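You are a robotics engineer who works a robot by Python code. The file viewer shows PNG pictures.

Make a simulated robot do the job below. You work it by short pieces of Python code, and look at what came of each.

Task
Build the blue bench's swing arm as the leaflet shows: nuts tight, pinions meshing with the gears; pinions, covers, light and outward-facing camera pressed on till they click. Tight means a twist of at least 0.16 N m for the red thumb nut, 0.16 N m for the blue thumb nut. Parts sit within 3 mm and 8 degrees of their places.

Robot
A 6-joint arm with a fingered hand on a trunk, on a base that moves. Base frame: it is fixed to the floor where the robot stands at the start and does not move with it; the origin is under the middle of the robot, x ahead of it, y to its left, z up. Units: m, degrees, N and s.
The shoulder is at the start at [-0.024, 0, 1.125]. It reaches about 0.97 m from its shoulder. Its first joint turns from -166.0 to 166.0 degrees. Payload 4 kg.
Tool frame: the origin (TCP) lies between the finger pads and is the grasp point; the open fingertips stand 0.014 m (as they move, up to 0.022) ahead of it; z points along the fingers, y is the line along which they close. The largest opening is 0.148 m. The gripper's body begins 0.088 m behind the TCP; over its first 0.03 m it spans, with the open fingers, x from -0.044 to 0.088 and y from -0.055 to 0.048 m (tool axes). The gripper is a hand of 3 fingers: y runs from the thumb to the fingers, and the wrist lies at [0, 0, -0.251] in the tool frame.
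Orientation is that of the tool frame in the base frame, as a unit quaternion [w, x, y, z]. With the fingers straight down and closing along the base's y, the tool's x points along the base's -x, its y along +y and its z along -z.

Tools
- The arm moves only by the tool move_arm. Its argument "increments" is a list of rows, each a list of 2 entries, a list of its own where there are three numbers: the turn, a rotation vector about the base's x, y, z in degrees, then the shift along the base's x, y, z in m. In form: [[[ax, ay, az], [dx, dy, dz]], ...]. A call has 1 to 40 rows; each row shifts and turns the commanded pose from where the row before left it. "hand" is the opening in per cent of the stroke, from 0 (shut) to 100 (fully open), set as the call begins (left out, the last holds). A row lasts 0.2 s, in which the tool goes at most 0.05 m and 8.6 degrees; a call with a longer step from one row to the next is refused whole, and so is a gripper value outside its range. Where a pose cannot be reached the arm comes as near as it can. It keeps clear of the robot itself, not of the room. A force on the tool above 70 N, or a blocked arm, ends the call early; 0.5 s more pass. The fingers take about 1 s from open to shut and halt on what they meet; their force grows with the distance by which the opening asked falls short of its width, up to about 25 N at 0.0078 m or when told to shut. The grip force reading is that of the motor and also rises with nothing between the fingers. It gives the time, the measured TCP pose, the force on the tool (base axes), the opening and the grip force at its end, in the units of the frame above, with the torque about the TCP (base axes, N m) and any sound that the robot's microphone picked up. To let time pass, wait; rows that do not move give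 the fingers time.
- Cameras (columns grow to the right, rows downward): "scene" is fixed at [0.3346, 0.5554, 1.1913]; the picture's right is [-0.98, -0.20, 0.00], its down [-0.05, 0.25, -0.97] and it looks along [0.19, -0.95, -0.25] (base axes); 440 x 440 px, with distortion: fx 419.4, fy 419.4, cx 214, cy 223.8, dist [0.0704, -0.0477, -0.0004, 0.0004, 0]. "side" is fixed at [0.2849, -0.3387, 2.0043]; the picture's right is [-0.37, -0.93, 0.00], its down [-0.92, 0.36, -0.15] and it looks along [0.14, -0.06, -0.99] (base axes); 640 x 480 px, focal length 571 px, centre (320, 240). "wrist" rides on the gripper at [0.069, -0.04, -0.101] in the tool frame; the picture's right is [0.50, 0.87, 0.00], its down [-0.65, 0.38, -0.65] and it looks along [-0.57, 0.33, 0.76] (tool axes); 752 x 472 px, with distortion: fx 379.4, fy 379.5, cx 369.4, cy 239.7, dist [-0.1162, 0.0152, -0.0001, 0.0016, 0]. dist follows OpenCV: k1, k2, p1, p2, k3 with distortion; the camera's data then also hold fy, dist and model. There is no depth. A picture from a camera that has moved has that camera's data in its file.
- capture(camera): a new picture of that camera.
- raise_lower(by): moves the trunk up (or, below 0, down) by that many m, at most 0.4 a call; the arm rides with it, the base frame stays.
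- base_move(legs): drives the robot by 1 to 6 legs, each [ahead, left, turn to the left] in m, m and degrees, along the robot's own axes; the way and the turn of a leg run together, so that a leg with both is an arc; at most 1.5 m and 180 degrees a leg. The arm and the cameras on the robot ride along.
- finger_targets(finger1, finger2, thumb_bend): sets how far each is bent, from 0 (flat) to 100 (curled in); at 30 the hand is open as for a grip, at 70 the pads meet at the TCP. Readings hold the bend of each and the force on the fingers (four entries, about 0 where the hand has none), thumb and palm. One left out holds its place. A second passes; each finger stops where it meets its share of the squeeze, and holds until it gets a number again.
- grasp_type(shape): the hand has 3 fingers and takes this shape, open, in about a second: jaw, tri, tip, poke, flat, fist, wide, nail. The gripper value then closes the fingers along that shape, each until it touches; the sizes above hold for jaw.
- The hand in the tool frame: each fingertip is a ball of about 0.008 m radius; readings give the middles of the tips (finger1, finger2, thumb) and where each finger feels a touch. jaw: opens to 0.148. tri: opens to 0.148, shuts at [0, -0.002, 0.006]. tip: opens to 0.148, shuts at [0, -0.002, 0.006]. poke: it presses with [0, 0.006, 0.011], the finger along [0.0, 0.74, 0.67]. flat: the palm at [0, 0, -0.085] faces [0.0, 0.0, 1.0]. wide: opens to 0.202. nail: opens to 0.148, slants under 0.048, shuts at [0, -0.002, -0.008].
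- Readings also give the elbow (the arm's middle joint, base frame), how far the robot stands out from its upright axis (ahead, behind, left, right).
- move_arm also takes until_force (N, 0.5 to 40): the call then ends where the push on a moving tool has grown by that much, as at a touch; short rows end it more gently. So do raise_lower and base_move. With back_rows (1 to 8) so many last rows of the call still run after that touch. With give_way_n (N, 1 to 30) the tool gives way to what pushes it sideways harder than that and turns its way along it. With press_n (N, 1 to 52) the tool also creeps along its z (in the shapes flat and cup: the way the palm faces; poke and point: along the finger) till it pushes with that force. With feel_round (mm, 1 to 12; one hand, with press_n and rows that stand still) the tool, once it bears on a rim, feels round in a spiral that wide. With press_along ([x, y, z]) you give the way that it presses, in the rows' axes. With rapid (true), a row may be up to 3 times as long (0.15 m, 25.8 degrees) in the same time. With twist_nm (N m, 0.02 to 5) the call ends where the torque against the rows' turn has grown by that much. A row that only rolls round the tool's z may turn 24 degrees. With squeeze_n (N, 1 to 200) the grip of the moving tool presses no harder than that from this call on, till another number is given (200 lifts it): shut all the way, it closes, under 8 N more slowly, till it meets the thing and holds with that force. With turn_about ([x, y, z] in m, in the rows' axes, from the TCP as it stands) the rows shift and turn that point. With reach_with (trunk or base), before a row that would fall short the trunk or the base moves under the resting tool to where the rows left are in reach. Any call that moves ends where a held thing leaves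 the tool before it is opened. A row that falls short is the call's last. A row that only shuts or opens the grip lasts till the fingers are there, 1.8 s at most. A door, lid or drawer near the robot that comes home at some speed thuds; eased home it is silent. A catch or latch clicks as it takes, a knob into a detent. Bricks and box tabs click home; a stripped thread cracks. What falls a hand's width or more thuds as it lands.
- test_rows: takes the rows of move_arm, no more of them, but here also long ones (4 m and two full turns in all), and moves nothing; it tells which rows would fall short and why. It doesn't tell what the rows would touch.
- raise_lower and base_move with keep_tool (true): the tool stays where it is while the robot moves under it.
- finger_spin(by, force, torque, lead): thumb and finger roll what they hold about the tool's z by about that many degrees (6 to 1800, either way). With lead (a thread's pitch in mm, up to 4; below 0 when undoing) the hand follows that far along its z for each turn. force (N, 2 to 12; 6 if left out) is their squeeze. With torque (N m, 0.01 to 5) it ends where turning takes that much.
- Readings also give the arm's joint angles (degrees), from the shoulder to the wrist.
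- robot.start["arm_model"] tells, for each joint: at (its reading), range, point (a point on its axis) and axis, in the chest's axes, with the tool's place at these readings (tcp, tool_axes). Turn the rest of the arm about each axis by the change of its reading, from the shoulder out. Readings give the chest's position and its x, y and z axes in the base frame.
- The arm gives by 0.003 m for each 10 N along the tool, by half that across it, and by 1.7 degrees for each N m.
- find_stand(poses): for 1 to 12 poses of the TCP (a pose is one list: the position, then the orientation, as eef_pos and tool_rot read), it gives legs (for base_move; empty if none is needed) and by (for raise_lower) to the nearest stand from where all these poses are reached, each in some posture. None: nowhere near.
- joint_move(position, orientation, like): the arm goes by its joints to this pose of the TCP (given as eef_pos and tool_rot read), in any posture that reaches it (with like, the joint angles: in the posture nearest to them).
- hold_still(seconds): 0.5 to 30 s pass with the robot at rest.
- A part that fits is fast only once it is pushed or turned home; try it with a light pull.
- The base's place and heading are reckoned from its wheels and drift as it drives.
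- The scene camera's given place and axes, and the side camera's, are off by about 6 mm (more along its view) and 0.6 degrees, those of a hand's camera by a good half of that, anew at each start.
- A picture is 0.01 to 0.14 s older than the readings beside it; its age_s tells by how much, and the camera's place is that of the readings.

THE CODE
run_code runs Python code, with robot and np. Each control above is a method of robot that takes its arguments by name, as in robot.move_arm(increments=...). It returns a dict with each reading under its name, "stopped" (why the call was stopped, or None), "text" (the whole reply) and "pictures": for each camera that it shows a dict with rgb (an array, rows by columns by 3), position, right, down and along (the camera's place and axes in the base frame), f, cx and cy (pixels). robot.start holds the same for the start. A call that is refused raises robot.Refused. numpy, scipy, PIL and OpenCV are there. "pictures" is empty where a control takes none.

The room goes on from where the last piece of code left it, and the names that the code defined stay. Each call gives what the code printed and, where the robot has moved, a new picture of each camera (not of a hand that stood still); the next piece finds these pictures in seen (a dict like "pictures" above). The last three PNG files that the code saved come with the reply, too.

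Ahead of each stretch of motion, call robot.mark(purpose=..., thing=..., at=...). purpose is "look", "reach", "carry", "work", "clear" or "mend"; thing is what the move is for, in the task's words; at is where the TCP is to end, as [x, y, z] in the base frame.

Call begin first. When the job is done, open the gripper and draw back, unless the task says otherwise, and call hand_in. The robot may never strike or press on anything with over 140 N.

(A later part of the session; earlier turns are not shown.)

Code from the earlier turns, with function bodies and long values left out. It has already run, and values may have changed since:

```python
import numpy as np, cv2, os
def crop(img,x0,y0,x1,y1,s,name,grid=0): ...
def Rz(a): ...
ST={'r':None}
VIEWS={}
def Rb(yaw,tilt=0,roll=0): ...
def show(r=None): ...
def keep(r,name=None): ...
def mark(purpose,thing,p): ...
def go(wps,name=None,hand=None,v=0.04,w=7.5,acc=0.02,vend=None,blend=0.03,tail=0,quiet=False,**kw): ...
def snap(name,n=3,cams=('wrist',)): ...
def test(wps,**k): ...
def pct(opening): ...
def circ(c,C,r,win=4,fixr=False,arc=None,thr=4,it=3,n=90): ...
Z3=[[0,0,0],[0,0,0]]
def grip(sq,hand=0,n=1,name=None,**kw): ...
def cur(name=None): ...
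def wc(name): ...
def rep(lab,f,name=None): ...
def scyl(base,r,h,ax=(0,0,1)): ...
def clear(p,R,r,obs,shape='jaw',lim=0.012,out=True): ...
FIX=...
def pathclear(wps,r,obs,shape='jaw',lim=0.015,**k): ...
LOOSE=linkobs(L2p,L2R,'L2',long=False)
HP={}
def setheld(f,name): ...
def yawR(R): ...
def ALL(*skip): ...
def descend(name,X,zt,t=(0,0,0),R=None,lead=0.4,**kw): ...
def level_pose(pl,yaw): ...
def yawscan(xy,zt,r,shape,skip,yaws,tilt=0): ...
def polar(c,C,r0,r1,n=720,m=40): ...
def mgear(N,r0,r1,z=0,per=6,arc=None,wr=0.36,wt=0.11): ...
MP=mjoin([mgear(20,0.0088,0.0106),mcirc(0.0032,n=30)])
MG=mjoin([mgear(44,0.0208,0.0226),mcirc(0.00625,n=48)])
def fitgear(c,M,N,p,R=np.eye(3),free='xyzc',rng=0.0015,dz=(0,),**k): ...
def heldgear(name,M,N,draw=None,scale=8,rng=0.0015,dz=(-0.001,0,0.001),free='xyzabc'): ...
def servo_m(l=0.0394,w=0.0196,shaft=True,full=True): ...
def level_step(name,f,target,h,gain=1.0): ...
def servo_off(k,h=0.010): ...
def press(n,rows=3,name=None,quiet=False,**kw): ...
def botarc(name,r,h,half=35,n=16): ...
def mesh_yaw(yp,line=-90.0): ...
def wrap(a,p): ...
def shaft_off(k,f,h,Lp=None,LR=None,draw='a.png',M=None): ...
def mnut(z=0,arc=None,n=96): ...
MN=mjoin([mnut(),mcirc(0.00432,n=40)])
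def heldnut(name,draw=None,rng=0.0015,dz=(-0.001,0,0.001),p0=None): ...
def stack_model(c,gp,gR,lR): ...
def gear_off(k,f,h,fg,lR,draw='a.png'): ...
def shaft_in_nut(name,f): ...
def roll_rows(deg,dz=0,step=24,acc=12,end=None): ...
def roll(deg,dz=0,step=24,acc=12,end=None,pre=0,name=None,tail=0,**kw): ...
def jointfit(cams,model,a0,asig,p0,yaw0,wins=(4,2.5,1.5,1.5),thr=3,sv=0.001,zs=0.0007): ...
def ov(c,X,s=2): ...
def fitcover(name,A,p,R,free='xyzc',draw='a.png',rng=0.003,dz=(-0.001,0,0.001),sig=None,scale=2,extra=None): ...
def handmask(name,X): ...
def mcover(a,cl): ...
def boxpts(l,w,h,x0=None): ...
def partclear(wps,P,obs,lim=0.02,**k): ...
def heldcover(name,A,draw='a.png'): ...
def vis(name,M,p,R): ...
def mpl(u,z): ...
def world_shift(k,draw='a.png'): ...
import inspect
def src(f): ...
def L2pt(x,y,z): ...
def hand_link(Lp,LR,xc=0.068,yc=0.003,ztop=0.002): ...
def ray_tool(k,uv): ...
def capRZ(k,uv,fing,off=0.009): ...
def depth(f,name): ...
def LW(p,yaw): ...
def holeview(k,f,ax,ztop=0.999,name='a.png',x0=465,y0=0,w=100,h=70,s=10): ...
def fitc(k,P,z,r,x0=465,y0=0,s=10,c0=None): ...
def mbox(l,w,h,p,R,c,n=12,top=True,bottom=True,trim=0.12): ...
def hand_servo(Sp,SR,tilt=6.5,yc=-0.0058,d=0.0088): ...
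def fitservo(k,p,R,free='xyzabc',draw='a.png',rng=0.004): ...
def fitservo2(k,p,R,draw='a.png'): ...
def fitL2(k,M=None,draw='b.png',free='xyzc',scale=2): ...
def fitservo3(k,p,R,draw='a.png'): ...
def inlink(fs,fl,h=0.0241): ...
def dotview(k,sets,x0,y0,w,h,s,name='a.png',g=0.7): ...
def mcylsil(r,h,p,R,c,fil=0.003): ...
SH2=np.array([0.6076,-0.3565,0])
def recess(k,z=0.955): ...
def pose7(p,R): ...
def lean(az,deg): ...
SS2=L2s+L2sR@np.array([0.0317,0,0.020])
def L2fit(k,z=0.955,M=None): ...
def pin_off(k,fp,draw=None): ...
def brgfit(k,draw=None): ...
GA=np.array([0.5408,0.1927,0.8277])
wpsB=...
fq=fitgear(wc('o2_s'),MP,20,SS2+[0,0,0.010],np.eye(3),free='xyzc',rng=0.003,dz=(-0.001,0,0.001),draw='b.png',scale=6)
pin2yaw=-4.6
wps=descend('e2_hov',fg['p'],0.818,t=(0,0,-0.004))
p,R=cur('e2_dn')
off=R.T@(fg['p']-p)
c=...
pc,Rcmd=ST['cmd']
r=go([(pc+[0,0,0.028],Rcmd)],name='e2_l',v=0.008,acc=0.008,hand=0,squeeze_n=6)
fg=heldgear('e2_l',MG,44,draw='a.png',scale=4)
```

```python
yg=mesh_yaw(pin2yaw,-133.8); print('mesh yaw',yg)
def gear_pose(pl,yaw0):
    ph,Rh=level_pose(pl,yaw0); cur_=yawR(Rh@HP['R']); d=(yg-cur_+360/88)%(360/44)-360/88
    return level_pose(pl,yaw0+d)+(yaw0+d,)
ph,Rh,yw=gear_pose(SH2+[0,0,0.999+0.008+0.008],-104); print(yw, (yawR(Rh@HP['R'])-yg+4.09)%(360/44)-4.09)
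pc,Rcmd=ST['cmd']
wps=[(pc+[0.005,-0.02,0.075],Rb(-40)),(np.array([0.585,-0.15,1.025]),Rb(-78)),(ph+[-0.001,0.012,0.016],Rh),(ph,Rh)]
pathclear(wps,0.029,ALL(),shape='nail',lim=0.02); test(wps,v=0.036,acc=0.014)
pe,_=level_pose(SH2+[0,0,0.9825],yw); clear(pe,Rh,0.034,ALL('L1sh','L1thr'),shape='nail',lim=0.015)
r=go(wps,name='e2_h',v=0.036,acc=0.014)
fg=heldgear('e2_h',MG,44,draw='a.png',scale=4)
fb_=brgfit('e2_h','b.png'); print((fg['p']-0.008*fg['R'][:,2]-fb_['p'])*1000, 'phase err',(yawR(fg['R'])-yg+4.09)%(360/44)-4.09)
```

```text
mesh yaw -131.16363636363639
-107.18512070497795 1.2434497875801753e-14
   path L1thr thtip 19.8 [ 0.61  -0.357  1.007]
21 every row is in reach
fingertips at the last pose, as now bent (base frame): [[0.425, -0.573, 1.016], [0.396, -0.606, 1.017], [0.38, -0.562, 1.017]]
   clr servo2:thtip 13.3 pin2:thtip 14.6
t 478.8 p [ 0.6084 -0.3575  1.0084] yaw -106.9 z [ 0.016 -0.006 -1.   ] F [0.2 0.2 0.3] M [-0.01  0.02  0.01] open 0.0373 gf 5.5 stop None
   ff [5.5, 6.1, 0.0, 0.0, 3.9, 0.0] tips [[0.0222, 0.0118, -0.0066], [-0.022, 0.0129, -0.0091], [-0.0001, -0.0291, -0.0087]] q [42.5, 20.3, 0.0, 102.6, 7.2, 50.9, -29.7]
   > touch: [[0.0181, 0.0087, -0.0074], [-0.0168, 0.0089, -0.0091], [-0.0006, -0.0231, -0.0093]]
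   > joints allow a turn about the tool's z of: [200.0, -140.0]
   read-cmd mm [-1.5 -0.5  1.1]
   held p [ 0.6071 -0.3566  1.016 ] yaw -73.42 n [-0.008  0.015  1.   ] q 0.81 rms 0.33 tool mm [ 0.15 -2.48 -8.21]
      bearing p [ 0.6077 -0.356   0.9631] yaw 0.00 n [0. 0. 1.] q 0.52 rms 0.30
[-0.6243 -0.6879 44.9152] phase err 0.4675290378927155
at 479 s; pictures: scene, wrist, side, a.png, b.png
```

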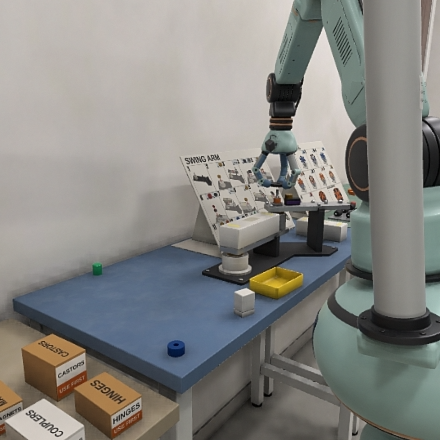

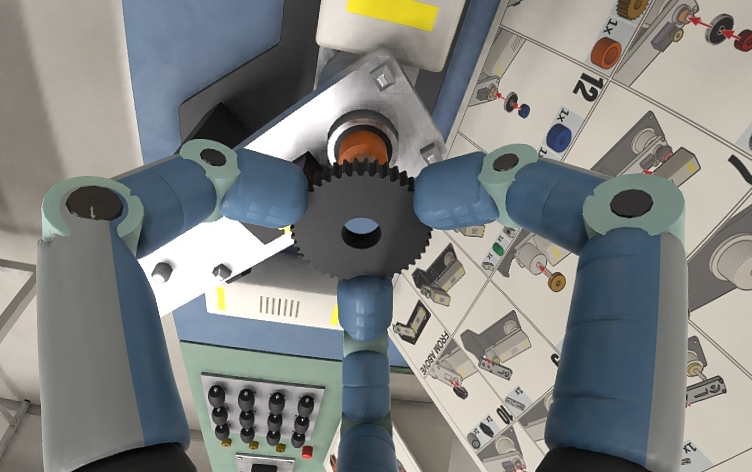

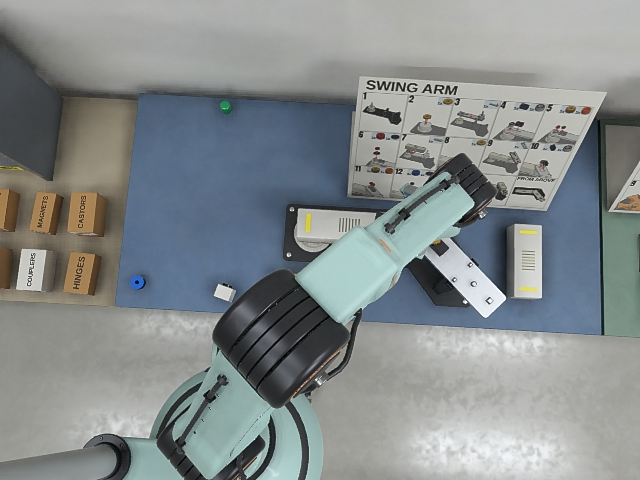

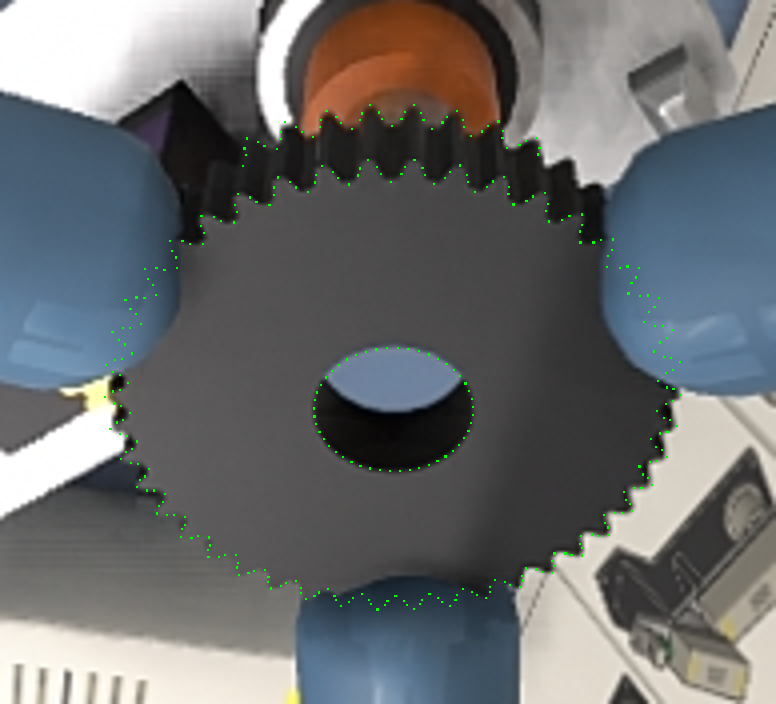

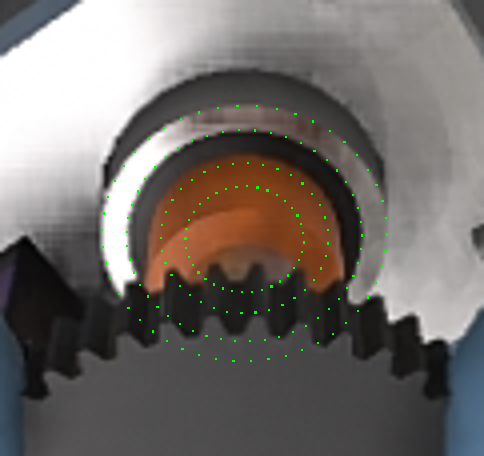

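```python
p1,R1=level_step('e2_h',fg,np.array([0.6077,-0.3562,1.004]),0.008,gain=0.7)
R1=Rz(-0.4)@R1
r=go([(p1,R1),(p1+[0,0,-0.0165],R1)],name='e2_i',until_force=2.5,v=0.005,acc=0.003,blend=0.001)
fg=heldgear('e2_i',MG,44,draw='a.png',scale=4)
c=wc('e2_i'); fq=fitgear(c,MP,20,SS2+[0,0,0.011],np.eye(3),free='xyzc',rng=0.002,dz=(-0.001,0,0.001),draw='b.png',scale=6); rep('pinion',fq)
d=fq['p']-fg['p']; ln=np.degrees(np.arctan2(d[1],d[0])); print('dist',np.hypot(*d[:2]),'line',ln,'phase err',(yawR(fg['R'])-mesh_yaw(yawR(fq['R']),ln)+4.09)%(360/44)-4.09)
```

```text
t 480.3 p [ 0.6097 -0.3565  0.9871] yaw -106.9 z [ 0.008  0.001 -1.   ] F [ 0.8 -0.5 -1. ] M [-0.01 -0.03  0.01] open 0.0366 gf 6.4 stop None
   ff [5.8, 5.5, 0.0, 0.0, 3.7, 0.0] tips [[0.0226, 0.0119, -0.0094], [-0.0229, 0.011, -0.0091], [0.0009, -0.0291, -0.0075]] q [42.2, 22.3, 0.0, 103.4, 7.5, 48.5, -29.8]
   > touch: [[0.0171, 0.0076, -0.0084], [-0.0178, 0.0088, -0.0079], [-0.0008, -0.0227, -0.0067]]
   > joints allow a turn about the tool's z of: [200.0, -140.0]
   read-cmd mm [-0.8  0.1  0.3]
   held p [ 0.6072 -0.3567  0.9953] yaw -73.78 n [-0.044 -0.013  0.999] q 0.71 rms 0.31 tool mm [-0.23 -2.71 -7.72]
   pinion p [ 0.5848 -0.3789  0.9867] yaw -4.59 n [0. 0. 1.] q 0.75 rms 0.28
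dist 0.03150859685717192 line -135.19369968779193 phase err 2.147801130111544
at 480 s; pictures: scene, wrist, side, a.png, b.png
```

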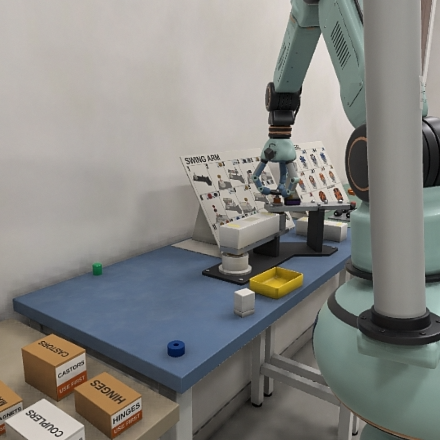

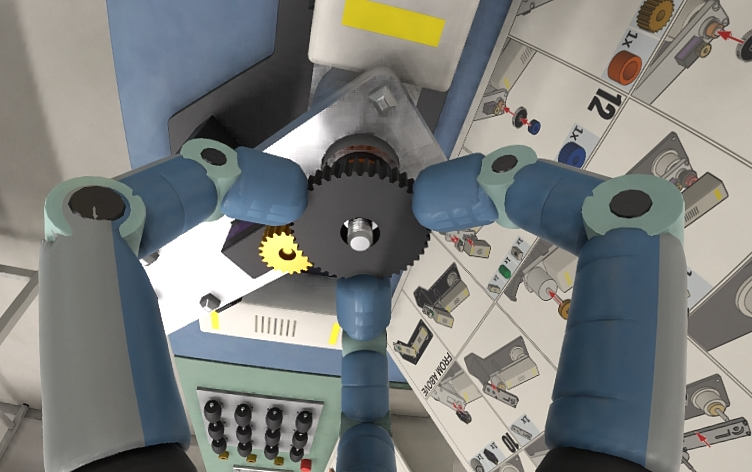

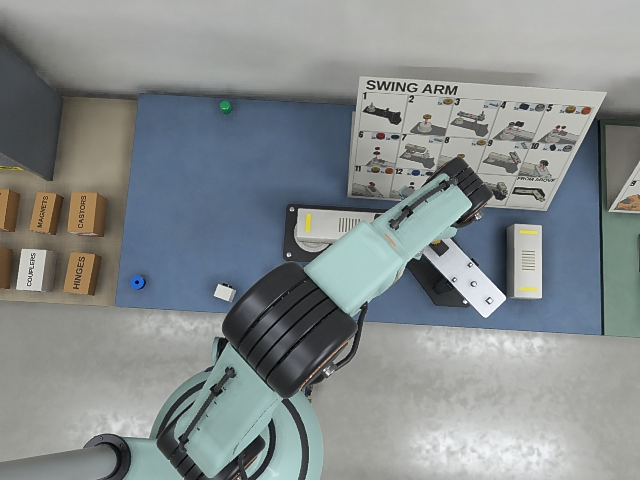

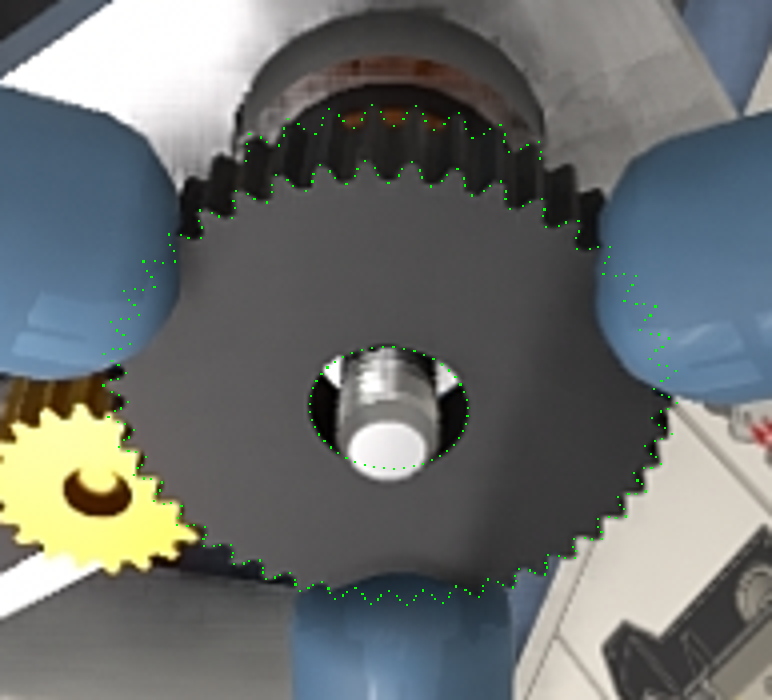

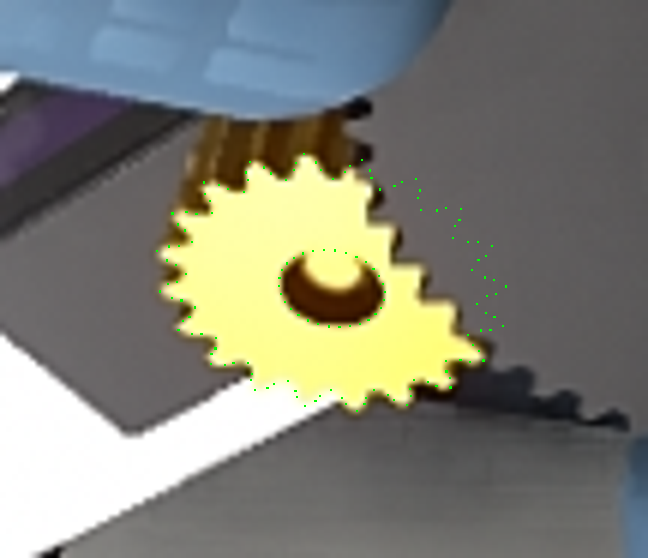

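```python
for z in (0.9985,0.9995):
    o=circ(wc('e2_i'),np.array([0.6076,-0.3565,z]),0.003,win=4); print(z,np.round(o['C'],4),round(o['r']*1e3,2),o['q'])
o=circ(wc('b2_i'),np.array([0.608,-0.3563,0.999]),0.003,win=4); print('b2_i',np.round(o['C'],4),round(o['r']*1e3,2),o['q'])
print(fg['p']-0.008*fg['R'][:,2])
fb_=brgfit('e2_i')
```

```text
0.9985 [ 0.6072 -0.357   0.9985] 4.0 0.6888888888888889
0.9995 [ 0.6072 -0.3573  0.9995] 2.98 1.0
b2_i [ 0.6082 -0.3564  0.999 ] 3.02 1.0
[ 0.6075 -0.3566  0.9873]
      bearing p [ 0.6068 -0.3549  0.9588] yaw 0.00 n [0. 0. 1.] q 0.38 rms 0.37
at 480 s; pictures: none, as the robot has not moved
```

```python
p1,R1=level_step('e2_i',fg,np.array([0.6072,-0.3571,0.987]),0.008,gain=0.85)
r=go([(p1,R1),(p1+[0,0,-0.016],R1)],name='e2_s',until_force=2.5,v=0.002,acc=0.002,w=1.5,blend=0.0005)
fg=heldgear('e2_s',MG,44,draw='a.png',scale=4)
c=wc('e2_s'); fq=fitgear(c,MP,20,SS2+[0,0,0.011],np.eye(3),free='xyzc',rng=0.002,dz=(-0.001,0,0.001),draw='b.png',scale=6); rep('pinion',fq)
```

```text
t 482.9 p [ 0.6098 -0.3587  0.9752] yaw -107.4 z [-0.031 -0.008 -1.   ] F [0.4 0.1 1.3] M [-0.   -0.01 -0.02] open 0.0372 gf 6.0 stop stopped in row 11: the force on the tool changed by as much as was asked; the commanded pose now lies on the row's line, as far along as the tool got
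   ff [6.5, 6.1, 0.0, 0.0, 4.4, 0.0] tips [[0.022, 0.0115, -0.0097], [-0.0219, 0.0121, -0.009], [0.0006, -0.0293, -0.0083]] q [41.1, 24.2, 0.0, 102.4, 4.7, 48.8, -26.6]
   > touch: [[0.0177, 0.0084, -0.0089], [-0.0169, 0.0095, -0.0087], [-0.0011, -0.0232, -0.0076]]
   > joints allow a turn about the tool's z of: [200.0, -140.0]
   > stopped in row 11: the force on the tool changed by as much as was asked; the commanded pose now lies on the row's line, as far along as the tool got
   read-cmd mm [0. 0. 0.]
   held p [ 0.6081 -0.3564  0.9833] yaw -72.87 n [ 0.008 -0.004  1.   ] q 0.74 rms 0.33 tool mm [ 0.14 -3.11 -8.55]
   pinion p [ 0.5855 -0.3782  0.9856] yaw -4.61 n [0. 0. 1.] q 0.95 rms 0.28
at 483 s; pictures: scene, wrist, side, a.png, b.png
```

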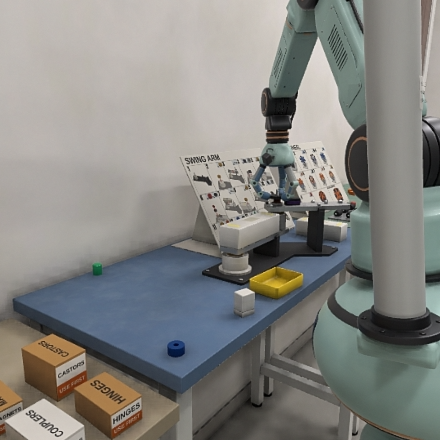

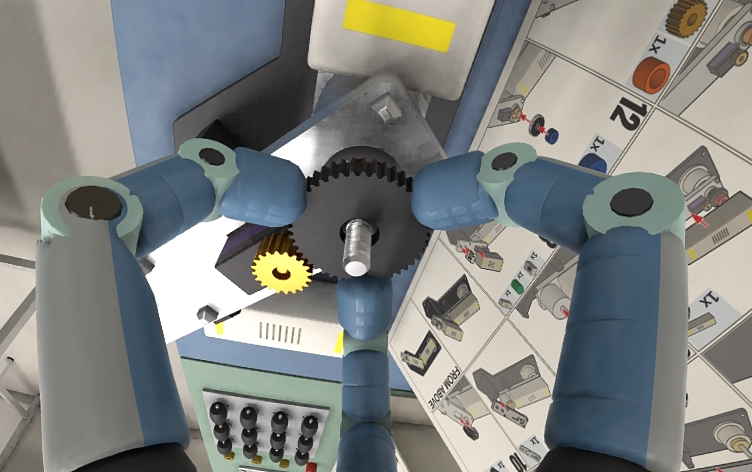

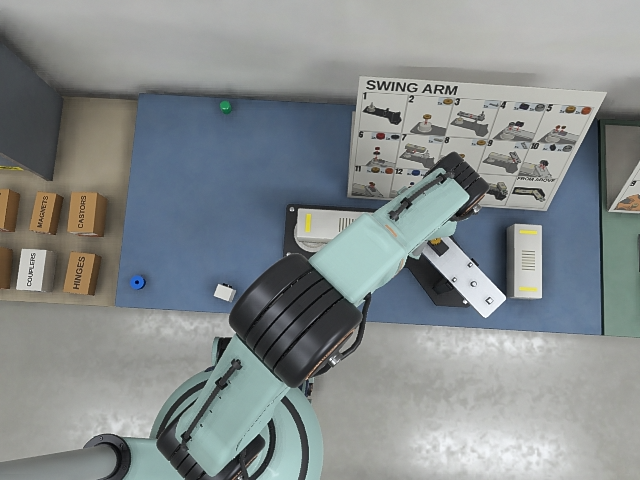

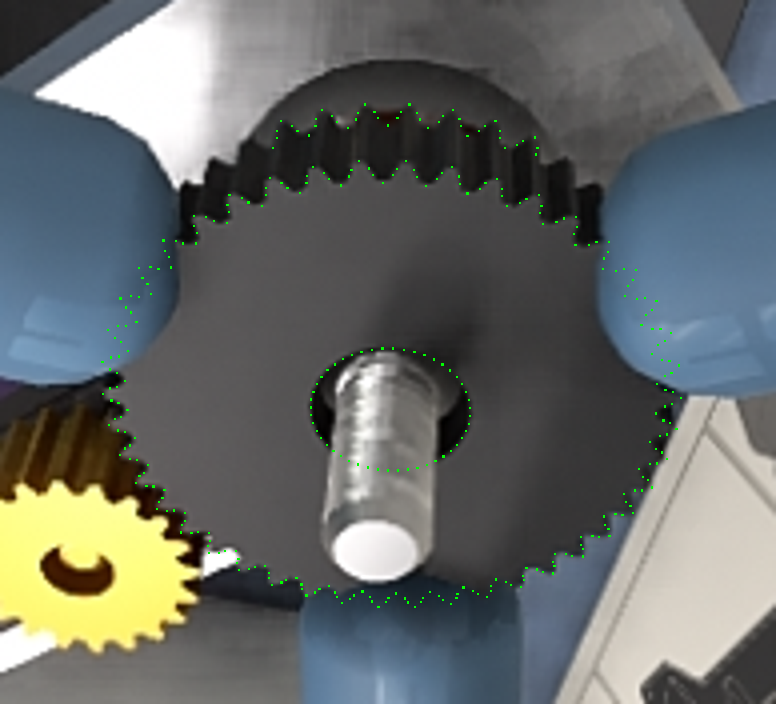

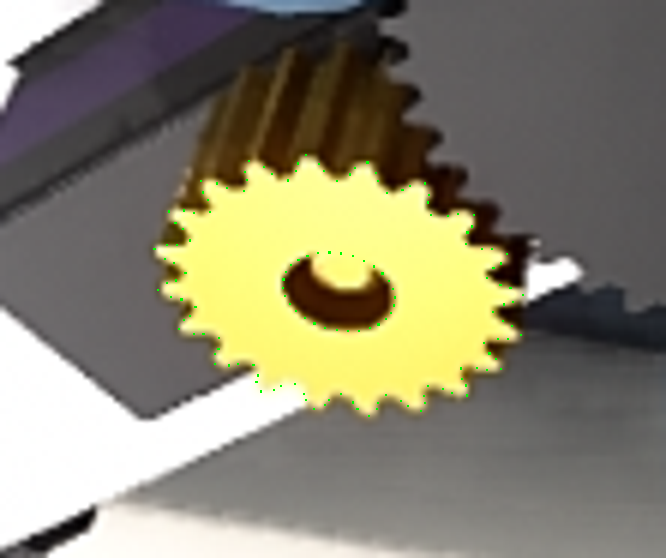

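```python
for k in ['n%d'%i for i in range(1,20)]:
    p_,R_=cur(k); T=np.array(VIEWS[k]['tips'])*1000
    print(k,np.round(p_,4),'yaw',round(yawR(R_)),np.round(R_[:2,2],3),'r',np.round(np.hypot(T[:,0],T[:,1]),1),'z',np.round(T[:,2],1),'q7',VIEWS[k]['q'][-1])
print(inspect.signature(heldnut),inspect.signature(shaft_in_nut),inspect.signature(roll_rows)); print(roll.__doc__,roll_rows.__doc__,heldnut.__doc__,shaft_in_nut.__doc__)
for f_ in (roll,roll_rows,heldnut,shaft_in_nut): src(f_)
```

```text
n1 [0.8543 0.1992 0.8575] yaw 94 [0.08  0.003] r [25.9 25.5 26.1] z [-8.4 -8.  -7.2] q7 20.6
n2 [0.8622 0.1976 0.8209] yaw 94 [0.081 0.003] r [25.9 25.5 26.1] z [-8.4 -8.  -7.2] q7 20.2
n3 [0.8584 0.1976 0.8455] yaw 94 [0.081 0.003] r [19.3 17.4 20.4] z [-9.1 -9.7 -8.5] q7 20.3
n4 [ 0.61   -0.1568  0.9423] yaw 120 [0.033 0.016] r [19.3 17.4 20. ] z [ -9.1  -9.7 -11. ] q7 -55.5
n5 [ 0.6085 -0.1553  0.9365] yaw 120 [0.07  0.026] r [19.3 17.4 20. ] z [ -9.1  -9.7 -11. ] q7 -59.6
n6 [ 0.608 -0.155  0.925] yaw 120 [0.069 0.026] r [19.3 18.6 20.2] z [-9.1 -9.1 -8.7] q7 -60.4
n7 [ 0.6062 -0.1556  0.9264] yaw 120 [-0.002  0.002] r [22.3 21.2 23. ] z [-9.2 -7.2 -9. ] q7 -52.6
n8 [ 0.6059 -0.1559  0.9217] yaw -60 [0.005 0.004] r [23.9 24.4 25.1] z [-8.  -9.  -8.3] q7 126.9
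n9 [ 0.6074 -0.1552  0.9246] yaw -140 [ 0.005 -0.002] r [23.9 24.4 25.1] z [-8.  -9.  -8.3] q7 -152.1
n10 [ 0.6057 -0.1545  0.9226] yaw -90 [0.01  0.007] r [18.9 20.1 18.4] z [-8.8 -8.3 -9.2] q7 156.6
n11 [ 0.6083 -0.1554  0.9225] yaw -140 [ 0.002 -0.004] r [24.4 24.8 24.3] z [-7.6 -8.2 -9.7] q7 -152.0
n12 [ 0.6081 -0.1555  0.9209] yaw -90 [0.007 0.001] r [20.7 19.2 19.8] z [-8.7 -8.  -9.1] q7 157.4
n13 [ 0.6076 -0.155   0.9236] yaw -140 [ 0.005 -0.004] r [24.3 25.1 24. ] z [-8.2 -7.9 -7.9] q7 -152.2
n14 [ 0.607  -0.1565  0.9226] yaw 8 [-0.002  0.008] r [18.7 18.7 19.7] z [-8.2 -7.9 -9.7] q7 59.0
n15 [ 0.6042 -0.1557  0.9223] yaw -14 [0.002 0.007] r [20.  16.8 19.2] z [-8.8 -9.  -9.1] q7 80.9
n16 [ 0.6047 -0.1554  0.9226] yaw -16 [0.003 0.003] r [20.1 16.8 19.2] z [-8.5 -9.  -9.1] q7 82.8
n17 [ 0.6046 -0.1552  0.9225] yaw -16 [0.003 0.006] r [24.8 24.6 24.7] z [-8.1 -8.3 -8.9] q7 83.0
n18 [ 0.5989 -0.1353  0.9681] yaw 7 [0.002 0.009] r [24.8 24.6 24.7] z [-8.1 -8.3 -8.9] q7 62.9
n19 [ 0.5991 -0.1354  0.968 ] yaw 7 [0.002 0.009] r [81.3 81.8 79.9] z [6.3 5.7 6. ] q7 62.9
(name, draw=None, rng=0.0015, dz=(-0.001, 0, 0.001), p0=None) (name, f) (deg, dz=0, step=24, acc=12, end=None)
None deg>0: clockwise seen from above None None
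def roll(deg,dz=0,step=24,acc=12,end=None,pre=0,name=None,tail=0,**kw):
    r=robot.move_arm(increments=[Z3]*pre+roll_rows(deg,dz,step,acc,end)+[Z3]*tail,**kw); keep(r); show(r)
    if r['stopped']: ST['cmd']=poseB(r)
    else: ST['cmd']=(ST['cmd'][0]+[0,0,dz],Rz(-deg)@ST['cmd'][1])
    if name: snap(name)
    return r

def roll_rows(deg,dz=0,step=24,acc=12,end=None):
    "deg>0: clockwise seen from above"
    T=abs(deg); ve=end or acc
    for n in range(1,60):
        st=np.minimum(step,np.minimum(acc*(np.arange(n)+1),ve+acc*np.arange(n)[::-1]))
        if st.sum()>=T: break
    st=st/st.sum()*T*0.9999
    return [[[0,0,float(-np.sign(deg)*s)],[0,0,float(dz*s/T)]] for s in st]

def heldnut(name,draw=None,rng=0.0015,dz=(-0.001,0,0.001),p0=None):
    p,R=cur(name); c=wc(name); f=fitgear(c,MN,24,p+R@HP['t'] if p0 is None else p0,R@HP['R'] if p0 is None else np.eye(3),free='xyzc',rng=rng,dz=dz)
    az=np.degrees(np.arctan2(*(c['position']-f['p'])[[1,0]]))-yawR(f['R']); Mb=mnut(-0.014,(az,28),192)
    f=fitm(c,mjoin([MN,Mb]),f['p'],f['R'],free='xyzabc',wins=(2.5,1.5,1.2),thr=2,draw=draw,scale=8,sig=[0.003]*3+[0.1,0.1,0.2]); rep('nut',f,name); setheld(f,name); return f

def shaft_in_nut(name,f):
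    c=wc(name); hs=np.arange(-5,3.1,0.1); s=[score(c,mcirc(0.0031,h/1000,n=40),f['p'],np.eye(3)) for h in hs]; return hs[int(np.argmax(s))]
at 483 s; pictures: none, as the robot has not moved
```

```python
fn=fitgear(wc('e2_g'),MN,24,np.array([0.4815,0.198,0.8332]),np.eye(3),free='xyzc',rng=0.004,dz=(-0.001,0,0.001)); rep('nut',fn)
N2=fn['p'].copy()
FIX['gear2']=scyl([0.6078,-0.3565,0.9745],0.0226,0.008)
pc,Rcmd=ST['cmd']
wpsA=[(pc+[0,0,0.02],Rcmd),(pc+[-0.002,0.003,0.045],Rb(-105))]
mark('clear','gear',wpsA[-1][0])
r=robot.move_arm(increments=[Z3],hand=pct(0.051)); keep(r); show(r); snap('e2_r')
r=go(wpsA,name='e2_up',v=0.025,acc=0.008)
for k in ['e2_r','e2_up']:
    c=wc(k); fg=fitgear(c,MG,44,np.array([0.6078,-0.3565,0.9828]),np.eye(3),free='xyzc',rng=0.002,dz=(-0.001,0,0.001),draw='a.png',scale=4); rep('gear',fg)
    fq=fitgear(c,MP,20,SS2+[0,0,0.011],np.eye(3),free='xyzc',rng=0.002,dz=(-0.001,0,0.001)); rep('pinion',fq); print(np.hypot(*(fq['p']-fg['p'])[:2]),(fq['p']-fg['p'])[2])
crop(wc('e2_r')['rgb'],230,190,370,320,6,'b.png')
```

```text
nut p [0.4808 0.1986 0.8326] yaw 6.58 n [0. 0. 1.] q 0.78 rms 0.28
t 483.9 p [ 0.6097 -0.3588  0.9747] yaw -107.3 z [-0.031 -0.005 -1.   ] F [ 0.6 -0.3 -0.2] M [-0.02 -0.01  0.  ] open 0.0502 gf 0.1 stop None
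   ff [0.1, 0.0, 0.0, 0.0, 0.1, 0.0] tips [[0.0296, 0.0166, -0.006], [-0.0283, 0.0157, -0.0065], [0.0006, -0.0339, -0.0057]] q [41.1, 24.3, 0.0, 102.4, 4.7, 48.8, -26.6]
   > mean force: [-0.15, 0.32, 0.82]
   > joints allow a turn about the tool's z of: [200.0, -140.0]
t 485.4 p [ 0.6078 -0.3554  1.0214] yaw -104.9 z [-0.001 -0.002 -1.   ] F [-0.  1.  0.] M [ 0.01 -0.03 -0.02] open 0.051 gf 0.1 stop None
   ff [0.0, 0.0, 0.0, 0.0, 0.1, 0.0] tips [[0.0289, 0.0169, -0.0059], [-0.0283, 0.0157, -0.0065], [0.0006, -0.0339, -0.0057]] q [42.2, 19.6, 0.0, 101.6, 6.2, 53.4, -30.7]
   > joints allow a turn about the tool's z of: [200.0, -140.0]
   read-cmd mm [0.  0.3 1.2]
   gear p [ 0.608  -0.3563  0.9835] yaw 0.82 n [0. 0. 1.] q 0.89 rms 0.28
   pinion p [ 0.5855 -0.3782  0.9857] yaw -4.65 n [0. 0. 1.] q 0.95 rms 0.26
0.03142516846989671 0.0022188333532822124
   gear p [ 0.6081 -0.3568  0.9832] yaw 0.85 n [0. 0. 1.] q 0.89 rms 0.26
   pinion p [ 0.5854 -0.3797  0.9847] yaw -4.78 n [0. 0. 1.] q 0.75 rms 0.31
0.03218235829735833 0.0014746451850681241
at 485 s; pictures: scene, wrist, side, a.png, b.png
```

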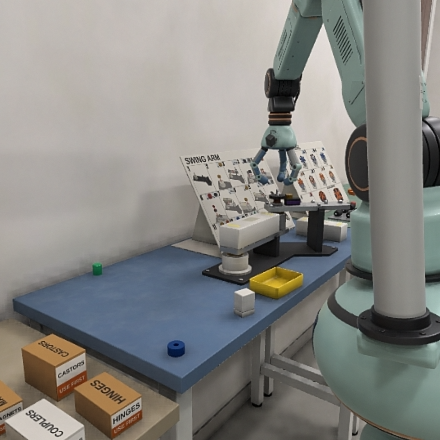

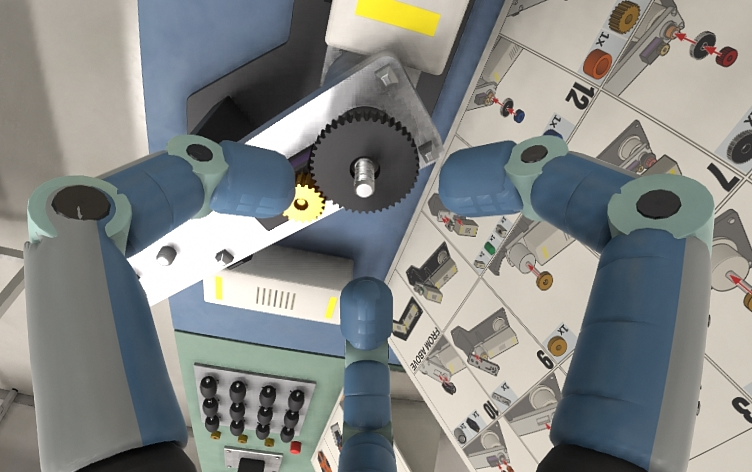

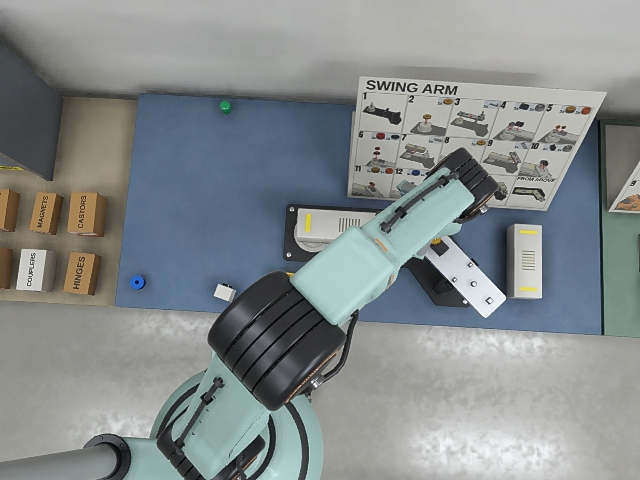

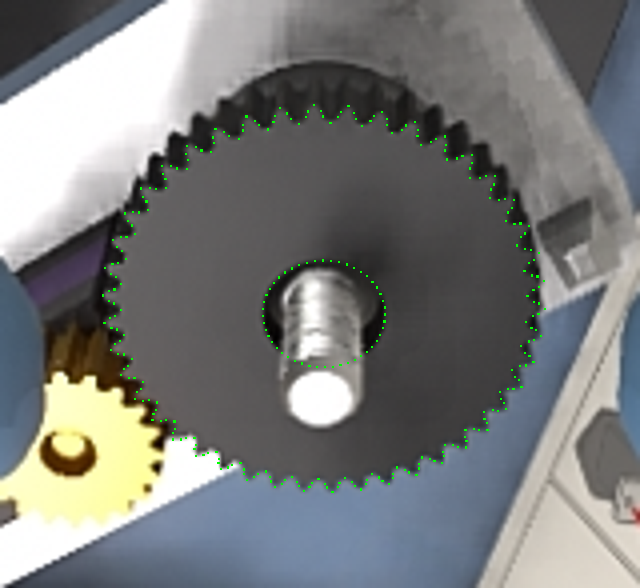

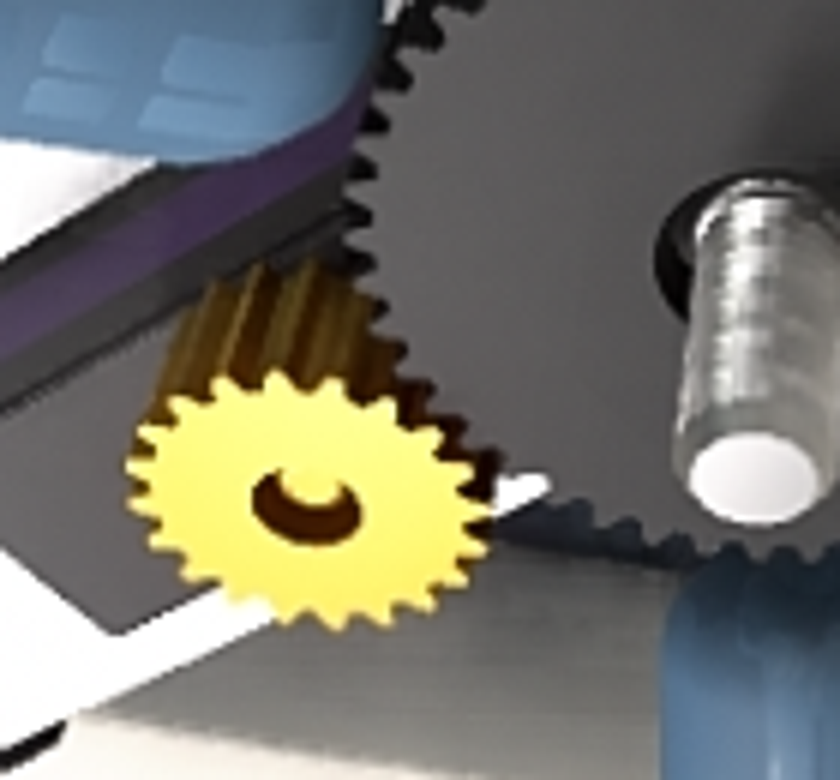

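```python
Rg=Rb(35)
wps=[(np.array([0.575,-0.19,1.025]),Rb(-65)),(np.array([0.495,0.15,0.94]),Rb(22)),(N2+[0,0,0.052],Rg),(N2+[0,0,0.024],Rg)]
pathclear(wps,0.034,ALL('blue'),shape='nail',lim=0.02); test(wps+[(N2*[1,1,0]+[0,0,0.817],Rg)])
mark('reach','blue thumb nut',[N2[0],N2[1],0.821])
r=go(wps,name='m_hov',hand=pct(0.036))
c=wc('m_hov'); fn=fitgear(c,MN,24,N2,np.eye(3),free='xyzc',rng=0.004,dz=(-0.001,0,0.001),draw='a.png',scale=5); rep('nut',fn,'m_hov')
```

```text
23 every row is in reach
fingertips at the last pose, as now bent (base frame): [[0.489, -0.011, 0.823], [0.546, -0.001, 0.823], [0.526, -0.056, 0.823]]
t 490.1 p [0.4807 0.1991 0.8579] yaw 35.3 z [ 0.001  0.003 -1.   ] F [-0.9 -0.7  0.4] M [-0.01 -0.02 -0.04] open 0.0349 gf 0.1 stop None
   ff [0.0, 0.1, 0.0, 0.1, 0.0, 0.0] tips [[0.0229, 0.0127, -0.0084], [-0.0223, 0.013, -0.0078], [0.0003, -0.0264, -0.0075]] q [-43.1, 23.9, 0.0, 136.0, -19.2, 15.2, -63.8]
   > joints allow a turn about the tool's z of: [230.0, -110.0]
   read-cmd mm [-0.1  0.5  1.3]
   nut p [0.4812 0.1983 0.8334] yaw 6.50 n [0. 0. 1.] q 0.99 rms 0.22 tool mm [ 1.59 -1.21 23.92]
at 490 s; pictures: scene, wrist, side, a.png
```

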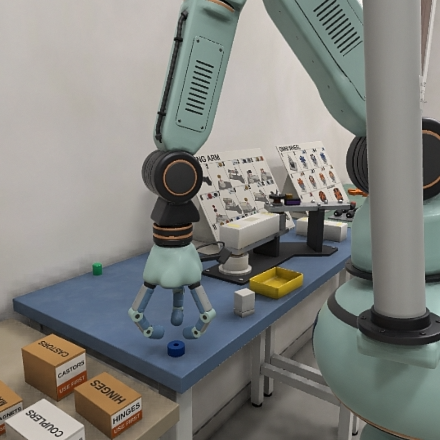

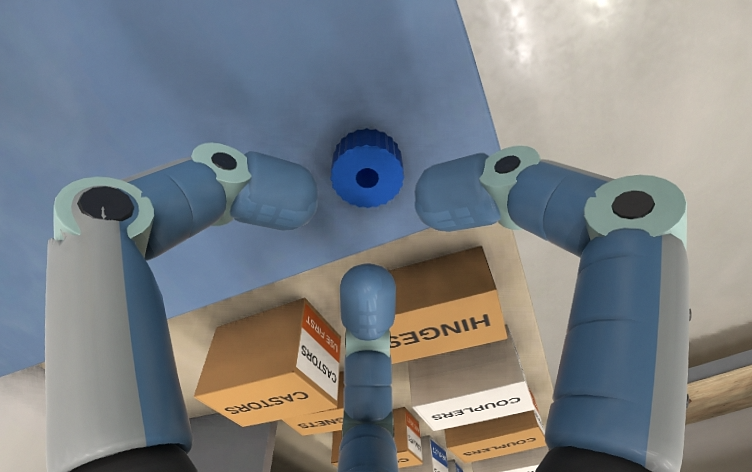

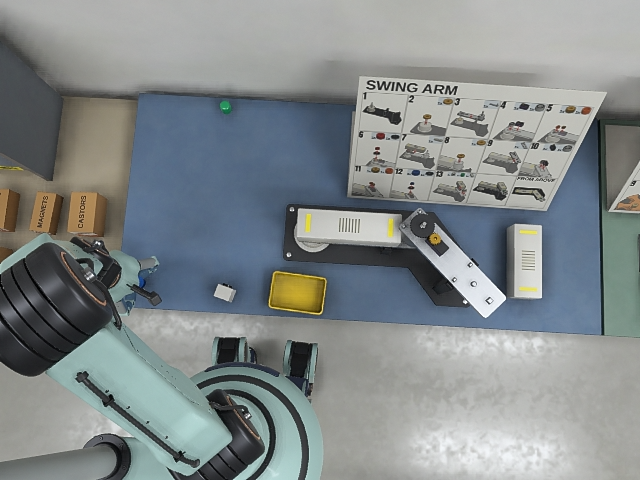

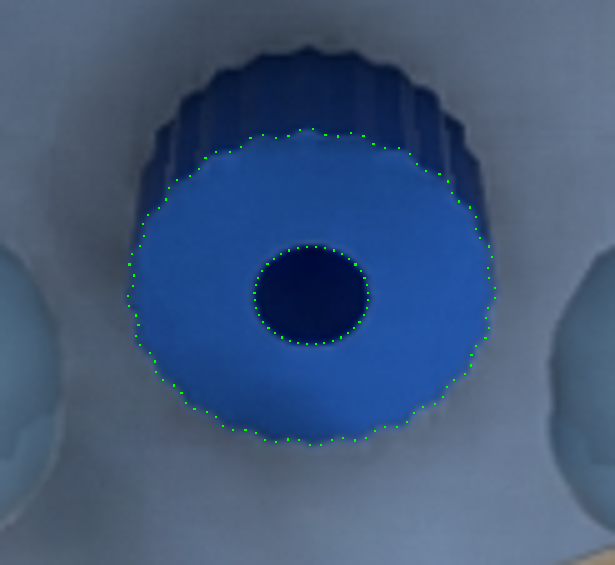

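```python
wps=descend('m_hov',fn['p'],0.8165,t=(0,0,-0.008))
r=go(wps,name='m_dn',until_force=2.5,v=0.01,acc=0.01)
c=wc('m_dn'); fn=fitgear(c,MN,24,fn['p'],np.eye(3),free='xyzc',rng=0.002,dz=(-0.001,0,0.001)); rep('nut',fn,'m_dn')
p,R=cur('m_dn'); off=R.T@(fn['p']-p)
if np.hypot(*off[:2])<0.002 and r['stopped']:
    r=grip(7,hand=0,n=2,name='m_g'); setheld(fn,'m_dn')
    fn=heldnut('m_g',draw='a.png',rng=0.003); depth(fn,'m_g')
```

```text
t 492.5 p [0.4813 0.1981 0.8197] yaw 35.3 z [ 0.002  0.004 -1.   ] F [-0.3  0.3  0.4] M [-0.02  0.02 -0.02] open 0.0362 gf 0.0 stop stopped in row 5: the force on the tool changed by as much as was asked; the commanded pose now lies on the row's line, as far along as the tool got
   ff [0.1, 0.0, 0.0, 0.0, 0.6, 0.0] tips [[0.0229, 0.0127, -0.0084], [-0.0231, 0.0128, -0.0085], [0.0003, -0.0264, -0.0075]] q [-42.5, 30.3, 0.0, 135.4, -30.5, 9.7, -52.8]
   > touch: [-, -, [-0.0001, -0.0263, -0.0004]]
   > joints allow a turn about the tool's z of: [230.0, -120.0]
   > stopped in row 5: the force on the tool changed by as much as was asked; the commanded pose now lies on the row's line, as far along as the tool got
   read-cmd mm [0. 0. 0.]
   nut p [0.4807 0.1967 0.8332] yaw 6.37 n [0. 0. 1.] q 0.93 rms 0.21 tool mm [  0.85  -0.7  -13.58]
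t 493.4 p [0.4813 0.1981 0.8199] yaw 35.3 z [ 0.001  0.005 -1.   ] F [0.7 0.4 1. ] M [-0.01  0.02  0.01] open 0.0242 gf 7.8 stop None
   ff [2.1, 1.7, 0.0, 0.0, 1.2, 0.0] tips [[0.0171, 0.0106, -0.0076], [-0.0173, 0.01, -0.0075], [0.0003, -0.02, -0.0084]] q [-42.5, 30.3, 0.0, 135.5, -30.4, 9.7, -53.0]
   > mean force: [0.03, -0.13, 0.55]
   > touch: [[0.0117, 0.0083, -0.0079], [-0.0118, 0.0072, -0.008], [0.0003, -0.0145, -0.0081]]
   > joints allow a turn about the tool's z of: [230.0, -120.0]
   nut p [0.4807 0.1983 0.8329] yaw 4.22 n [-0.003  0.001  1.   ] q 0.97 rms 0.19 tool mm [ -0.22   0.35 -13.1 ]
   tips in link frame mm [[-20.1, -0.1, -5.5], [9.6, 17.1, -5.5], [10.0, -17.7, -4.8]]
at 493 s; pictures: scene, wrist, side, a.png
```

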